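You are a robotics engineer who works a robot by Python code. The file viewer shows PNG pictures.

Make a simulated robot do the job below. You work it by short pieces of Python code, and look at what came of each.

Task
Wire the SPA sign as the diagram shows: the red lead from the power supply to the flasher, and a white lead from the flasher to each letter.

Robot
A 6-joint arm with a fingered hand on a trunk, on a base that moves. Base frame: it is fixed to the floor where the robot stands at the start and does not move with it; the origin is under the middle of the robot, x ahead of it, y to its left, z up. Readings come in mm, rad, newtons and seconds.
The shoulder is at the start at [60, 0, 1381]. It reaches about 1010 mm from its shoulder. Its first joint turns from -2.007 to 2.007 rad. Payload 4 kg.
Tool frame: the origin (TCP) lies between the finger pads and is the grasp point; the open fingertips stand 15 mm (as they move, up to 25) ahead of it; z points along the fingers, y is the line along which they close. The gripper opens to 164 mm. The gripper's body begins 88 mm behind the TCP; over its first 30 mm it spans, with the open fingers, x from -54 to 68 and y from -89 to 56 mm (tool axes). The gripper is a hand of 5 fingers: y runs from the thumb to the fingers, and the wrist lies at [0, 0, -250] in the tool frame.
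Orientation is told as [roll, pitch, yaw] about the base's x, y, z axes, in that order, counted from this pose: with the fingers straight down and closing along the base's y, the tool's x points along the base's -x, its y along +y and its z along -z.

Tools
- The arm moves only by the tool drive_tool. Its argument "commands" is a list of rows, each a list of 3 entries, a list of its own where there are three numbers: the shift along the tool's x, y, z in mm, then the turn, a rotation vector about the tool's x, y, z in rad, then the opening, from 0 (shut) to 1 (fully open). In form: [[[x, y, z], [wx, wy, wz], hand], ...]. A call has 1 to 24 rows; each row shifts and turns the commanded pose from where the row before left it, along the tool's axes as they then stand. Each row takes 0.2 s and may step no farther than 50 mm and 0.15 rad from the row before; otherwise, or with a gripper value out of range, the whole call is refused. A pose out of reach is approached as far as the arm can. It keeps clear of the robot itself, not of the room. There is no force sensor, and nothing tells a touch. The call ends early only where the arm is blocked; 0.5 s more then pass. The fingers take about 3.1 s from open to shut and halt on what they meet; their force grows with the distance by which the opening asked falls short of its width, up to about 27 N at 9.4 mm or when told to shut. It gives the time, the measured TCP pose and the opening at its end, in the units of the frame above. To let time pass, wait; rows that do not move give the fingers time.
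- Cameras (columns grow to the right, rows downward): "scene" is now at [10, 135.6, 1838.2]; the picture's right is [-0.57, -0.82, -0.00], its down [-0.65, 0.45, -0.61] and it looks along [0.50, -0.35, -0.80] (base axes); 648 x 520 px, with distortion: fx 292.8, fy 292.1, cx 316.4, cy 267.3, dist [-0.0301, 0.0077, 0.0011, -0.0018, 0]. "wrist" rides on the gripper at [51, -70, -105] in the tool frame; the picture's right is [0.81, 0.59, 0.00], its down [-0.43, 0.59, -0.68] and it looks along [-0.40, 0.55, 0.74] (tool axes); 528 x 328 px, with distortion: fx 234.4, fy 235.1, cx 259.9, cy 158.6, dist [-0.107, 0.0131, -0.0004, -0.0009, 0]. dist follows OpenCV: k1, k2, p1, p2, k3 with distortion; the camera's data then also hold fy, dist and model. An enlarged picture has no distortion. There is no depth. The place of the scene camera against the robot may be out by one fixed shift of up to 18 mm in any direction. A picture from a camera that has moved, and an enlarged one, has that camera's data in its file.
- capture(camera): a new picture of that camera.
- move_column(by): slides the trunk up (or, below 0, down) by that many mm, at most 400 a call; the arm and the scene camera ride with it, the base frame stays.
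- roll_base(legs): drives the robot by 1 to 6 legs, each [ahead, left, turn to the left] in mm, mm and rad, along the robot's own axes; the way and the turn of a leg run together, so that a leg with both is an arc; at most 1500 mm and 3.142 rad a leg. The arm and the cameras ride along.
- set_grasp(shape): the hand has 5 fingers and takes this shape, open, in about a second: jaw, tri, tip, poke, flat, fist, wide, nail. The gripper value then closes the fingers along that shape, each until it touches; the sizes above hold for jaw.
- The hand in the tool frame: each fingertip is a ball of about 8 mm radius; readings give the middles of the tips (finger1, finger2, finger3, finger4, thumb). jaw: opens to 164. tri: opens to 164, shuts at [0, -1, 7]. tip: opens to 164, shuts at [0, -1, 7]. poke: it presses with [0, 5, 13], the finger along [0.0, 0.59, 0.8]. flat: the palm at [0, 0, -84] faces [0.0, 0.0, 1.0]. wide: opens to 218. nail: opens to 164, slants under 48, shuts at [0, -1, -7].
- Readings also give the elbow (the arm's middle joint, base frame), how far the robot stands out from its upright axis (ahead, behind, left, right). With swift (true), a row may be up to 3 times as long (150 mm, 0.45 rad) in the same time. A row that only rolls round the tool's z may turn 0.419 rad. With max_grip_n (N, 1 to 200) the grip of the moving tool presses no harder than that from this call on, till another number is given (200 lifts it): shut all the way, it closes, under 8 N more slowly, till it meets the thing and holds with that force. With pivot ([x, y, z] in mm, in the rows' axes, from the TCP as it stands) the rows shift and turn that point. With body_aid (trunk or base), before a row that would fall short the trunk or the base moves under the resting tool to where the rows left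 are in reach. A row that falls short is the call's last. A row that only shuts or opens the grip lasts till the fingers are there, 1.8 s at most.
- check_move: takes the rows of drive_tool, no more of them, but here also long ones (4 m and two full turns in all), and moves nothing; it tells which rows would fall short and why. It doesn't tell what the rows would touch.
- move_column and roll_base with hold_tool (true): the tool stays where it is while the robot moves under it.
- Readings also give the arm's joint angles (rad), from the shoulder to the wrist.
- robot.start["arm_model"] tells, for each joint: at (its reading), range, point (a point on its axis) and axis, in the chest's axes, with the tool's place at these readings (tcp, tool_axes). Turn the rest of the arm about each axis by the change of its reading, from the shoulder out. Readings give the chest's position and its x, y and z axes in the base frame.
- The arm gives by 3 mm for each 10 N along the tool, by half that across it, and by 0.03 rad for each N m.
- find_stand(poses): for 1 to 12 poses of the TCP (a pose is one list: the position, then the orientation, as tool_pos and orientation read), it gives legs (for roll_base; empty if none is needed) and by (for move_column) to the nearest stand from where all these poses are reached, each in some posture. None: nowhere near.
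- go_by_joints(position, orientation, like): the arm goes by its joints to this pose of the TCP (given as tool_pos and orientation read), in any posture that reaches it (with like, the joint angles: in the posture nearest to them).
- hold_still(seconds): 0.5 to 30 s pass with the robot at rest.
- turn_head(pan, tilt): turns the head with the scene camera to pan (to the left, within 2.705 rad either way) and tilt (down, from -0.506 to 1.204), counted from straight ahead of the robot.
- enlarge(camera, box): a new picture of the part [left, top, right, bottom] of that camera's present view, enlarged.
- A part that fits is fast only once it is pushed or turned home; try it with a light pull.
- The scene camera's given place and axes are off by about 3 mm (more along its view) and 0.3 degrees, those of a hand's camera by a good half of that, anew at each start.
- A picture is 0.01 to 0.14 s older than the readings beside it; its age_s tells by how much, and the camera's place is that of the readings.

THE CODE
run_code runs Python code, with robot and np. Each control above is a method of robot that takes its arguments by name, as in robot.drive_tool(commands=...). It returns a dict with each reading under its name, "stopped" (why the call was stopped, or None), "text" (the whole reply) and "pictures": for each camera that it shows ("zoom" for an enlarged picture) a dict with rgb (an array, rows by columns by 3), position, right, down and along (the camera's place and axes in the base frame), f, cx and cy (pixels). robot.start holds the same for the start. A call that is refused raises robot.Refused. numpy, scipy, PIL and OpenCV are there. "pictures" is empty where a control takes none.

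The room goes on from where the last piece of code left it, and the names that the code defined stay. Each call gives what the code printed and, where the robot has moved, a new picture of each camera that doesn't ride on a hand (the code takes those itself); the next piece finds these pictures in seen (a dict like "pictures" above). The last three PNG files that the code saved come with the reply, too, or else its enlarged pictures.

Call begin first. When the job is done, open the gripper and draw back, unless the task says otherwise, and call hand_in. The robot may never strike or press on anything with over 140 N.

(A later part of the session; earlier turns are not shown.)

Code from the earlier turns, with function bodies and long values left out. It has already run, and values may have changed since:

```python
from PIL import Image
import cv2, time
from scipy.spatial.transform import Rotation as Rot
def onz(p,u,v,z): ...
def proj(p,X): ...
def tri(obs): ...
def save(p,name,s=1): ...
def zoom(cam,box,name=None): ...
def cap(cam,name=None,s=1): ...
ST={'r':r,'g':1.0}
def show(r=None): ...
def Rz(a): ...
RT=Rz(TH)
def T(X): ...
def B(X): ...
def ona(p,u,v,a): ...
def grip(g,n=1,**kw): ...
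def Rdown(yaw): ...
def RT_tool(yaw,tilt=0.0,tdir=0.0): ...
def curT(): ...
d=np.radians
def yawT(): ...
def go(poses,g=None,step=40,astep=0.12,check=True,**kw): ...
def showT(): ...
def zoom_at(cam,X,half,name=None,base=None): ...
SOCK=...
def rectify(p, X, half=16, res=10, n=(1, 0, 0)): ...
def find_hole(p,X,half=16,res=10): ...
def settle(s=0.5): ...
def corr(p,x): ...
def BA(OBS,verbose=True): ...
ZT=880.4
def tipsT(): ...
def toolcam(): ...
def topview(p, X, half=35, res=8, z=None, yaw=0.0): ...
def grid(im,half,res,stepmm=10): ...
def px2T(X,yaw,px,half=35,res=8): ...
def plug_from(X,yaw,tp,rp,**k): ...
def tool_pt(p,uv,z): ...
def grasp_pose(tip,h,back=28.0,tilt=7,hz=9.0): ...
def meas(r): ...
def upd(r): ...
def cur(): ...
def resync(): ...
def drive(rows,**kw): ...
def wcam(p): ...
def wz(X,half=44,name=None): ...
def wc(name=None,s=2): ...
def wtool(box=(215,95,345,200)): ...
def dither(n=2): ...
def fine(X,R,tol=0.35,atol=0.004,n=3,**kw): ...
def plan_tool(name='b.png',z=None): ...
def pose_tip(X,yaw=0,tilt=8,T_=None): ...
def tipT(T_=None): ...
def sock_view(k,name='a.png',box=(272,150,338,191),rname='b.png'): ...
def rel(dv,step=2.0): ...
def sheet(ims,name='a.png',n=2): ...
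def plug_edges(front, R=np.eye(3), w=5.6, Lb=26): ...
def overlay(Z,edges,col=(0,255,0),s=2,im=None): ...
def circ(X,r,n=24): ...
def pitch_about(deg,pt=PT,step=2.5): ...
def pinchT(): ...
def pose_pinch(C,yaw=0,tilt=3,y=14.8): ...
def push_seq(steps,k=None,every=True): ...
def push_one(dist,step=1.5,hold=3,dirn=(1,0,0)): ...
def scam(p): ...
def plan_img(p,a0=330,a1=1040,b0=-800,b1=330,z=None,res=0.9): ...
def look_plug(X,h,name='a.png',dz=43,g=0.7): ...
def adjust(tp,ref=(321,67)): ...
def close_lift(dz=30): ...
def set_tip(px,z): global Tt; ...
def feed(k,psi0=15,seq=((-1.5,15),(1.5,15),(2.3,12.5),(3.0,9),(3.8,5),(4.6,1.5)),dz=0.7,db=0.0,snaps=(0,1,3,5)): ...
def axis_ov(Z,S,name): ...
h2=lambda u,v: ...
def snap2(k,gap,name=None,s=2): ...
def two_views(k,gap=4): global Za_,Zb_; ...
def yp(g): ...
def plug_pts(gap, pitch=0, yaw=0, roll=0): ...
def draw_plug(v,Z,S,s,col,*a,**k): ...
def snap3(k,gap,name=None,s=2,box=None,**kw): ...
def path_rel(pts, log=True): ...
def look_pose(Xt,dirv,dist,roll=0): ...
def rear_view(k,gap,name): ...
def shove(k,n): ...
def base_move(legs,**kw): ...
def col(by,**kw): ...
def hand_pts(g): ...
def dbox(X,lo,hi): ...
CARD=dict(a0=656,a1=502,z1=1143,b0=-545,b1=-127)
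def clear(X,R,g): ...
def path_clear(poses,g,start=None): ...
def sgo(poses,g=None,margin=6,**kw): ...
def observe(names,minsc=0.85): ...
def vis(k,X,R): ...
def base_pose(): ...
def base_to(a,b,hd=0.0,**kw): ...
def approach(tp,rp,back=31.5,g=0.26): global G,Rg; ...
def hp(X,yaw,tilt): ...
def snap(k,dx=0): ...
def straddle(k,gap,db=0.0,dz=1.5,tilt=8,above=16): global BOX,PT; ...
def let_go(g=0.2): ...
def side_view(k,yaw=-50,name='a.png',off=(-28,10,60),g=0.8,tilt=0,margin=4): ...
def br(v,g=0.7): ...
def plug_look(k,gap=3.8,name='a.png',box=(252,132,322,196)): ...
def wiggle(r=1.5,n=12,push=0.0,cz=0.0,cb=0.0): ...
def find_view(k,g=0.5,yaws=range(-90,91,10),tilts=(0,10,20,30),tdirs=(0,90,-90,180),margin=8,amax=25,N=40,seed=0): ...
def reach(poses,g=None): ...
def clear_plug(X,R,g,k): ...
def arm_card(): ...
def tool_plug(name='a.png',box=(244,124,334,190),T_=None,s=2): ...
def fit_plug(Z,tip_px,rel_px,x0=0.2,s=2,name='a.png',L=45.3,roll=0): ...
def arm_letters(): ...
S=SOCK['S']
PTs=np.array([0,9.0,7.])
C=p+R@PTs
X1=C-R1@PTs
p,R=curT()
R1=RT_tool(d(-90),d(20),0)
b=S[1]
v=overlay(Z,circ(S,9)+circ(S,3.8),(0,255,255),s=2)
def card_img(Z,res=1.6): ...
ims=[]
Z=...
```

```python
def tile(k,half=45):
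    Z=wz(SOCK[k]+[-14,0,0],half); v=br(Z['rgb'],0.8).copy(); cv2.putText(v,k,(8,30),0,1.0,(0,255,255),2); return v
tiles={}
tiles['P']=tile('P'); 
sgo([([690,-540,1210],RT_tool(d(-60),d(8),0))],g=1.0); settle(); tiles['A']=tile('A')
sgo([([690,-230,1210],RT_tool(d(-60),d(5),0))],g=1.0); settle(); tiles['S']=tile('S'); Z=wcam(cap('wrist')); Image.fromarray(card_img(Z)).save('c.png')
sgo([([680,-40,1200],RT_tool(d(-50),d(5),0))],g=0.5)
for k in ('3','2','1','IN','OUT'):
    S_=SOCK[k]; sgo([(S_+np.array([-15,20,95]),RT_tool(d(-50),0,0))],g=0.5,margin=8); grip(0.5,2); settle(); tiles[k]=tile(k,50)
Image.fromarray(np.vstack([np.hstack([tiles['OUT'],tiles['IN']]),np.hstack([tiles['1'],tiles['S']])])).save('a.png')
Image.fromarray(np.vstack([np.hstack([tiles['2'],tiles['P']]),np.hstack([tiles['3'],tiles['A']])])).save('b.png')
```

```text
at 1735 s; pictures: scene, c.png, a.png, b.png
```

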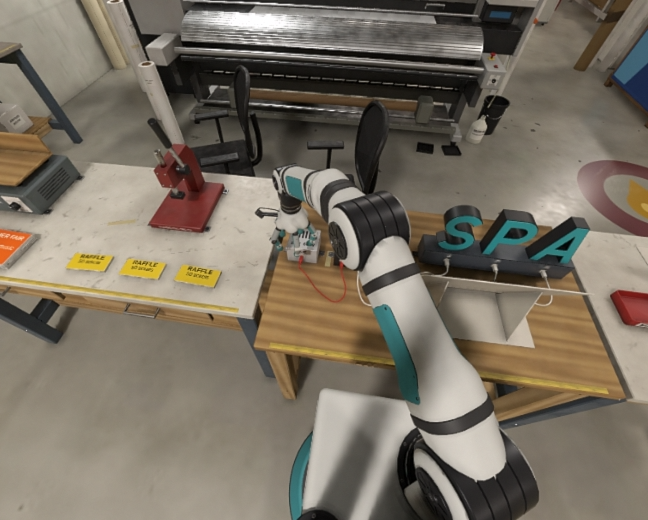

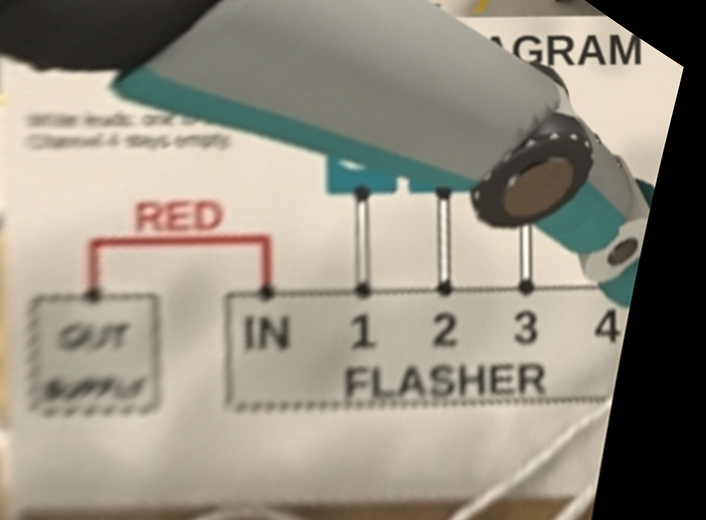

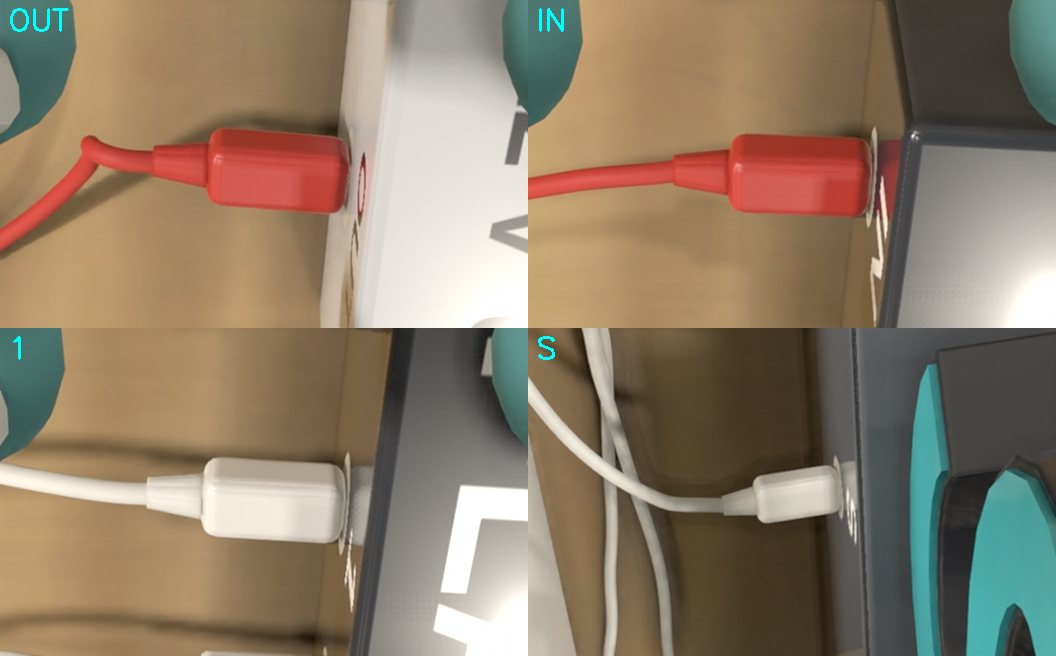

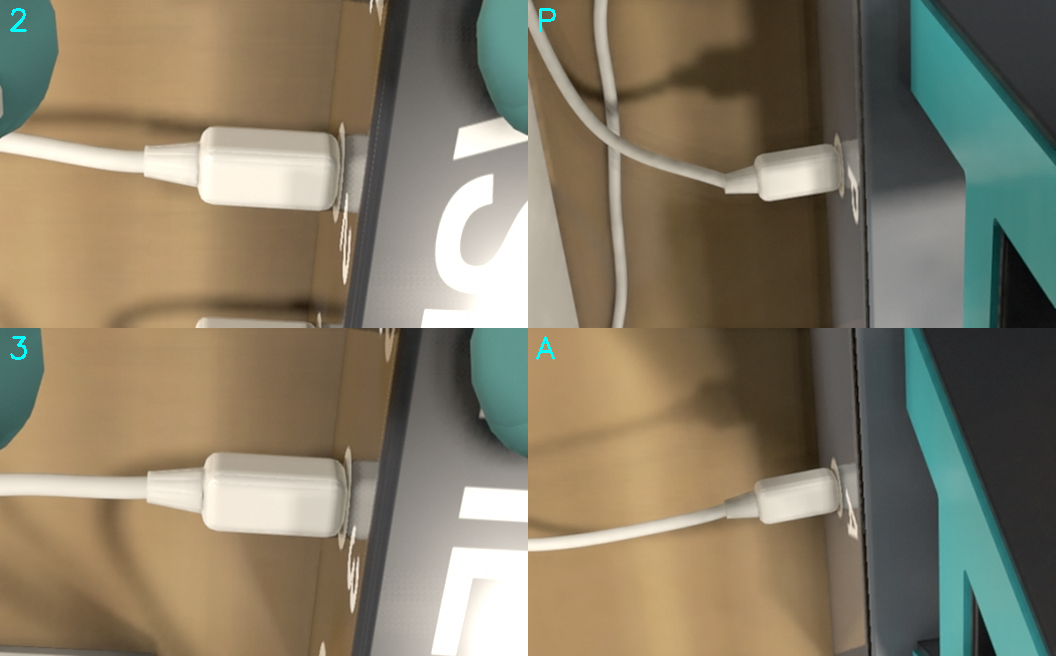

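```python
sgo([([640,240,1120],RT_tool(d(-25),d(5),0)),([580,240,1280],RT_tool(d(0),d(15),0))],g=1.0); grip(1.0,2)
base_to(-150,-300); settle(5); showT()
ims=[]
for i in range(4):
    Z=zoom('scene',(230,170,500,330)); ims.append(Z['rgb']); settle(0.7)
Image.fromarray(np.vstack([np.hstack(ims[:2]),np.hstack(ims[2:])])).save('b.png')
save(zoom('scene',(230,160,500,330)),'a.png',2)
```

```text
stopped None chest [-148.424 -300.976 1289.   ] hd [-252.1, -226.3, -0.382]
T [ 404.774   61.777 1280.149] z [ 0.259 -0.005 -0.966] yaw -0.2 w 162.6 q [-0.71, 0.367, 0.0, 1.499, -0.194, 1.082, 0.782] t 1745.4
at 1748 s; pictures: scene, b.png, a.png
```

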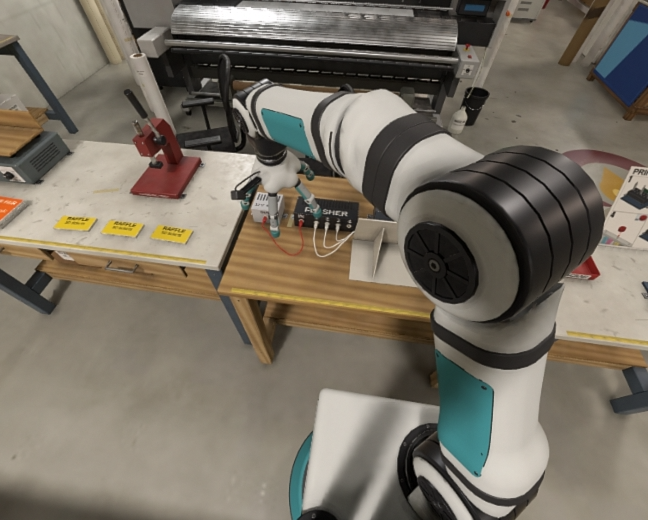

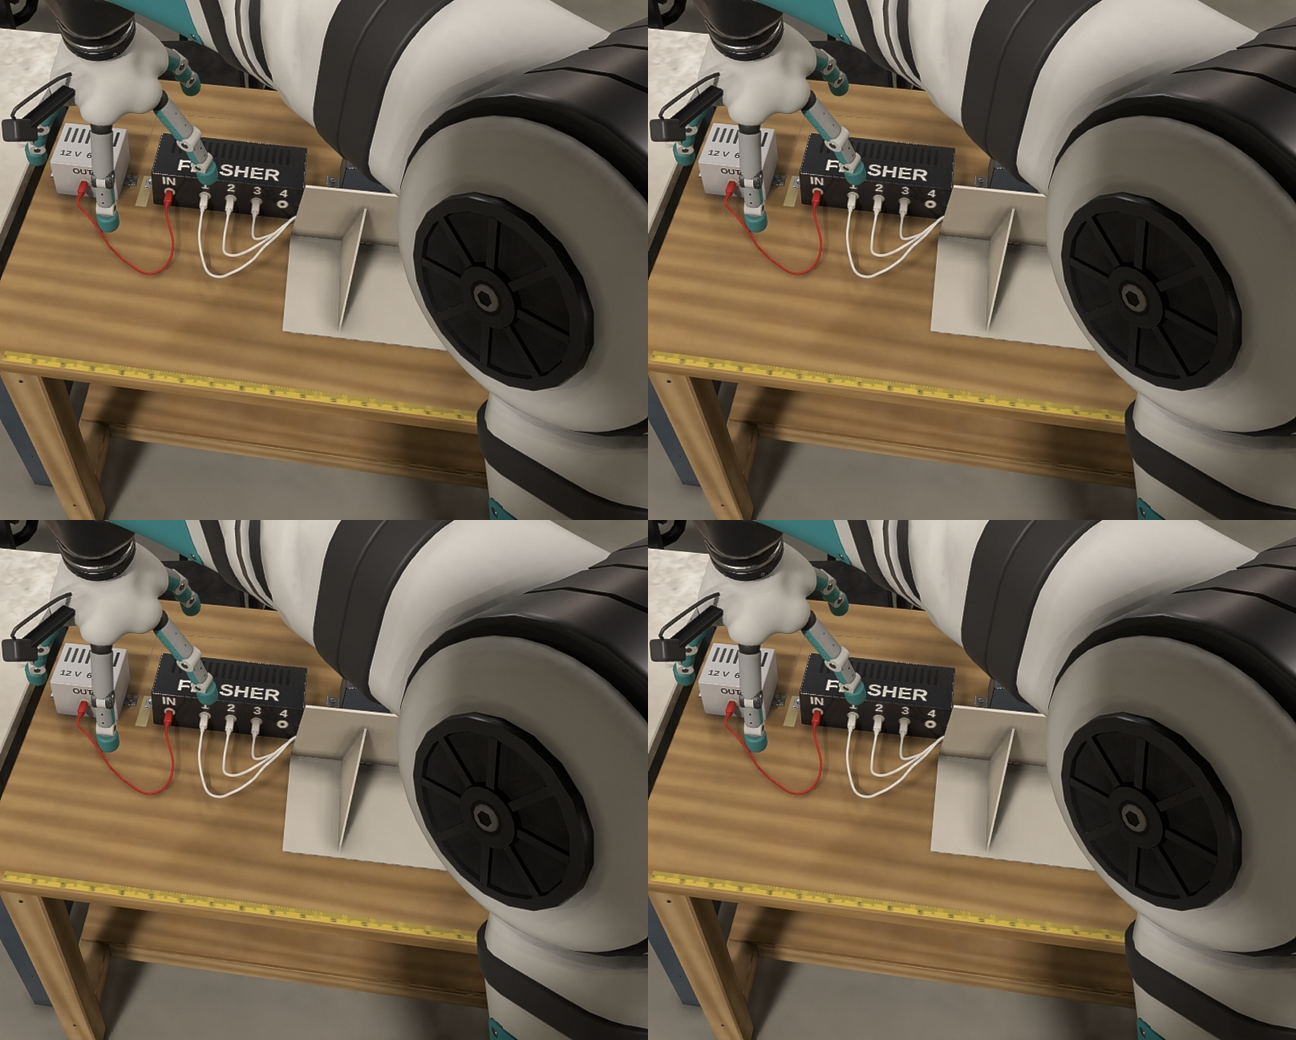

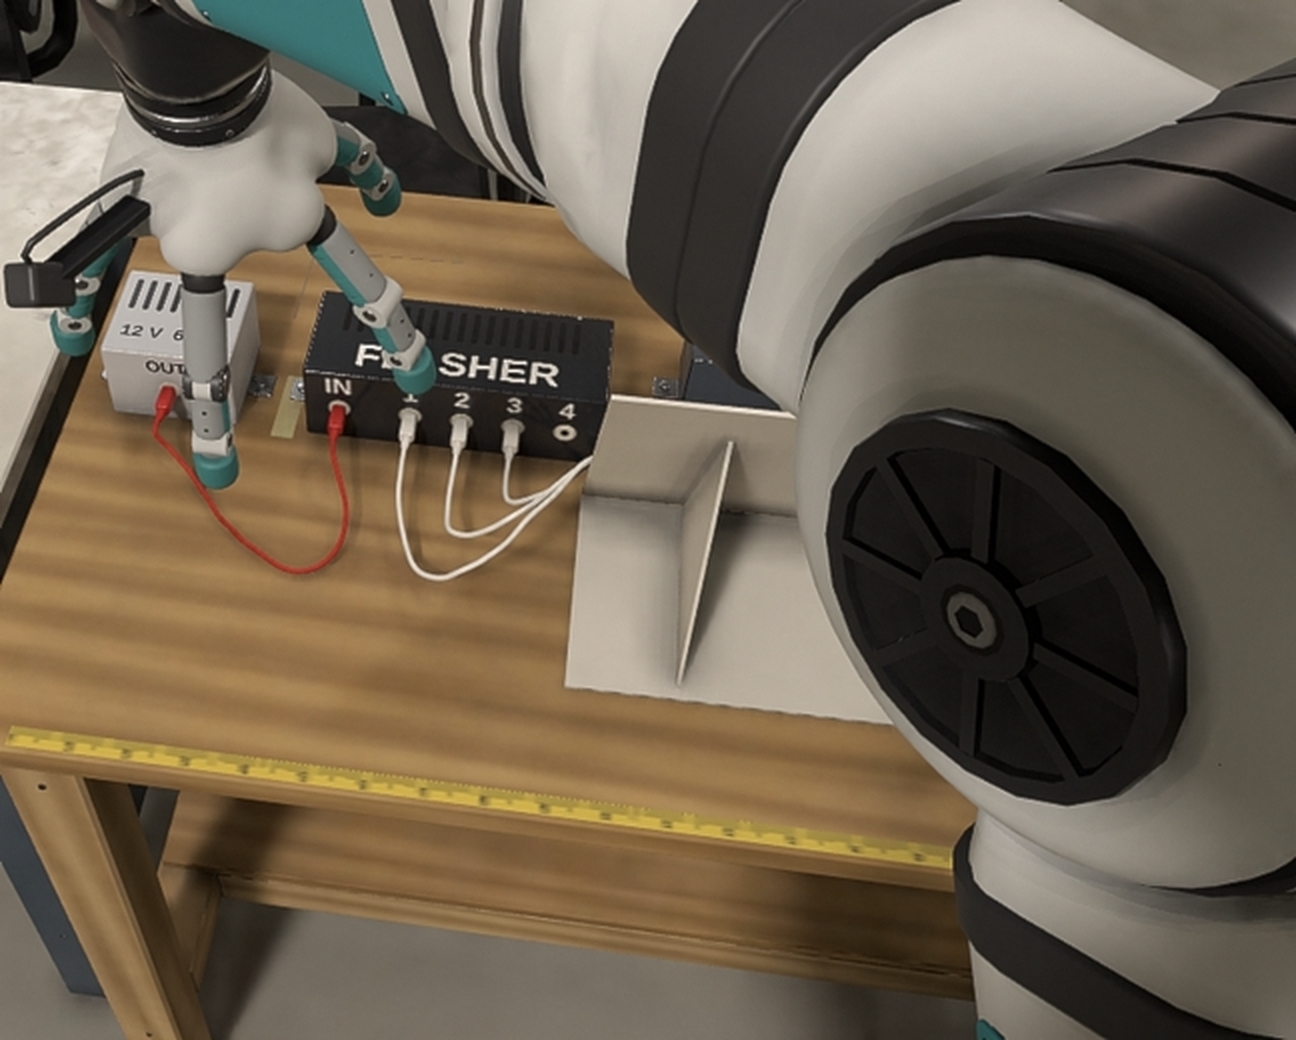

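```python
sgo([([440,-200,1330],RT_tool(d(-10),d(20),0)),([400,-560,1330],RT_tool(d(-25),d(20),d(-25)))],g=1.0); settle(2); showT()
save(zoom('scene',(235,150,505,320)),'a.png',2)
Z=scam(zoom('scene',(235,150,505,320))); Image.fromarray(plan_img(Z,330,900,-760,330,z=ZT+2,res=1.0)).save('b.png')
```

```text
T [ 402.978 -559.641 1328.621] z [ 0.311 -0.146 -0.939] yaw -24.8 w 162.6 q [0.485, 0.084, 0.0, 1.765, 0.023, 0.944, -0.068] t 1754.7
at 1755 s; pictures: scene, a.png, b.png
```

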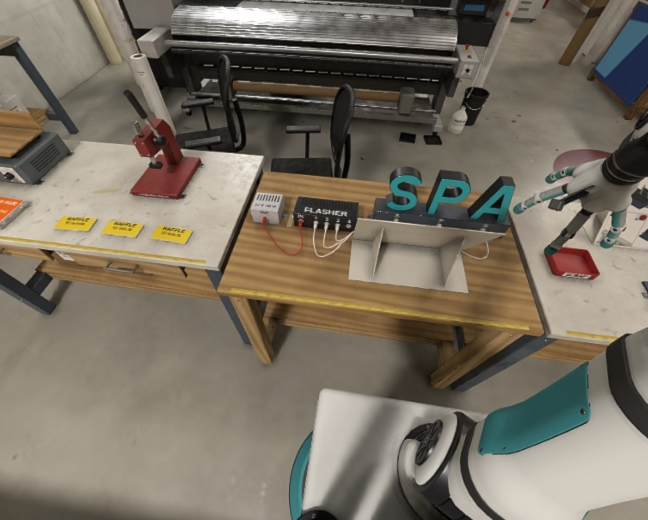

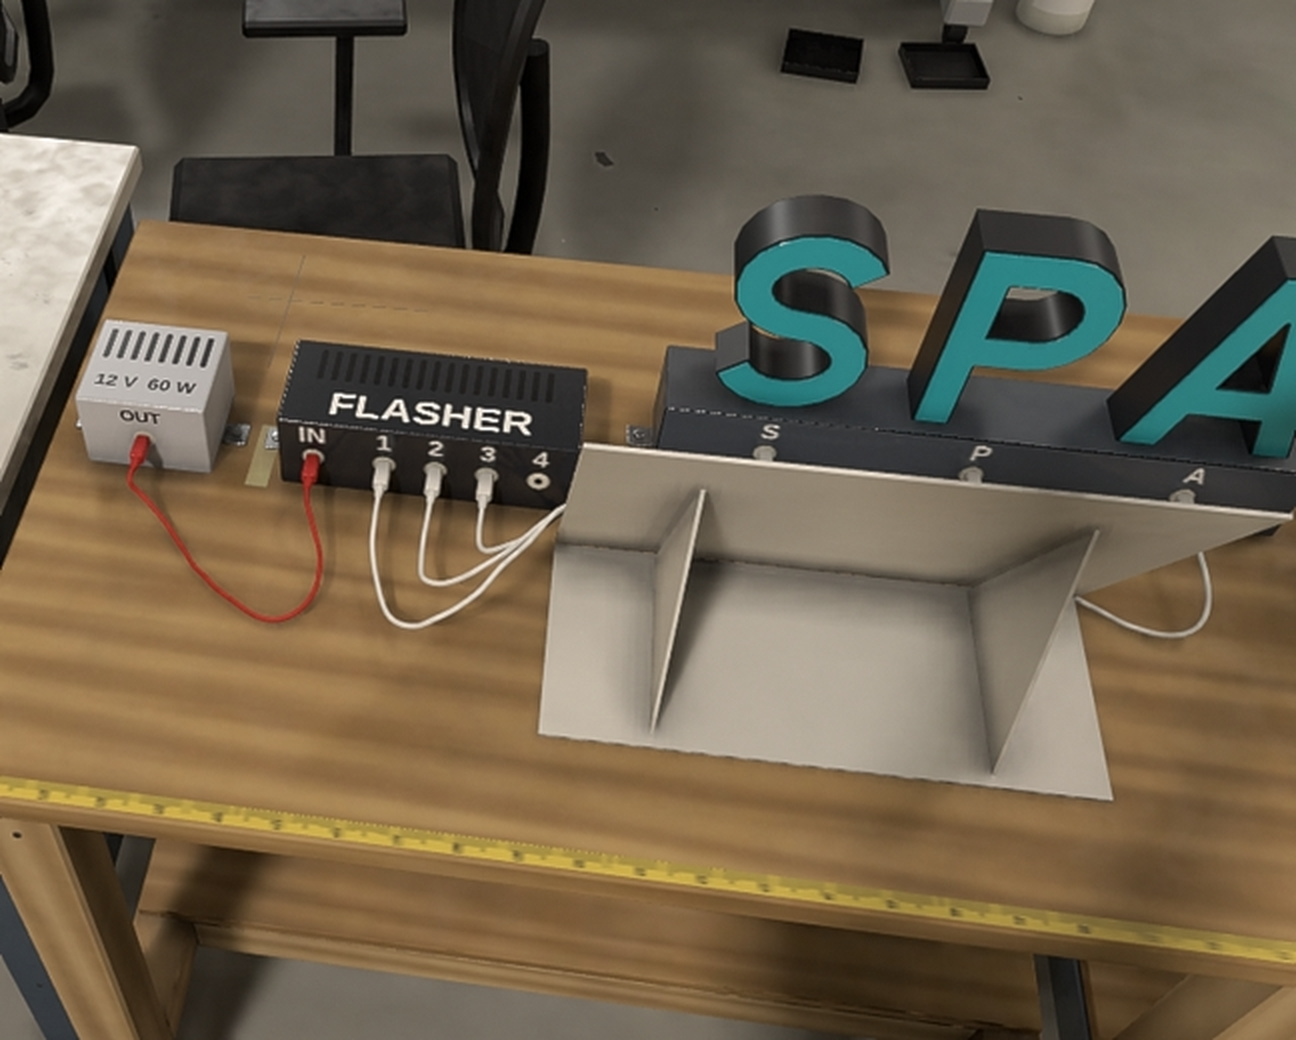

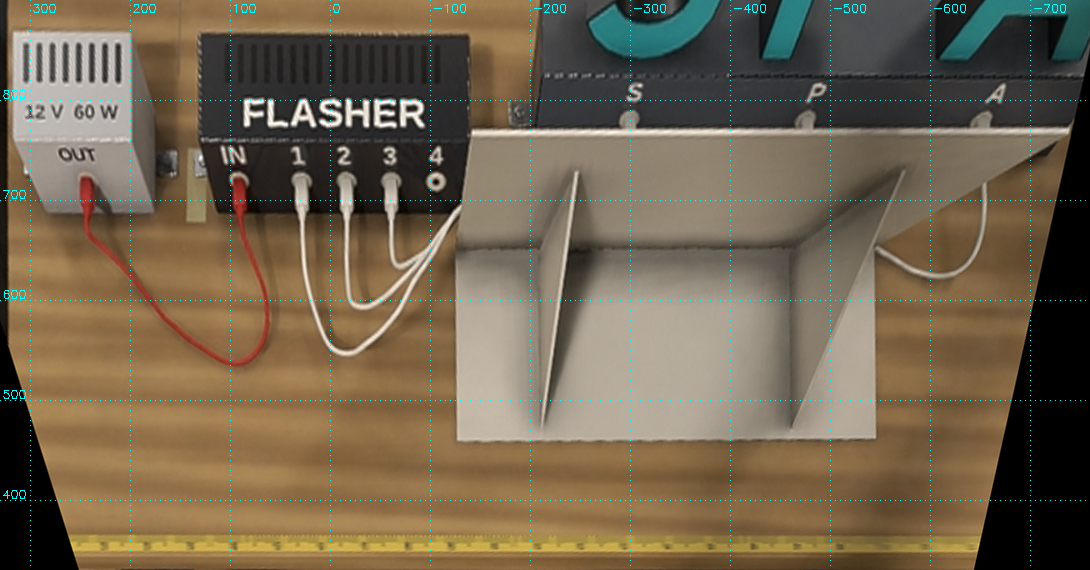

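Request:
hand_in()

```text
Handed in.
```

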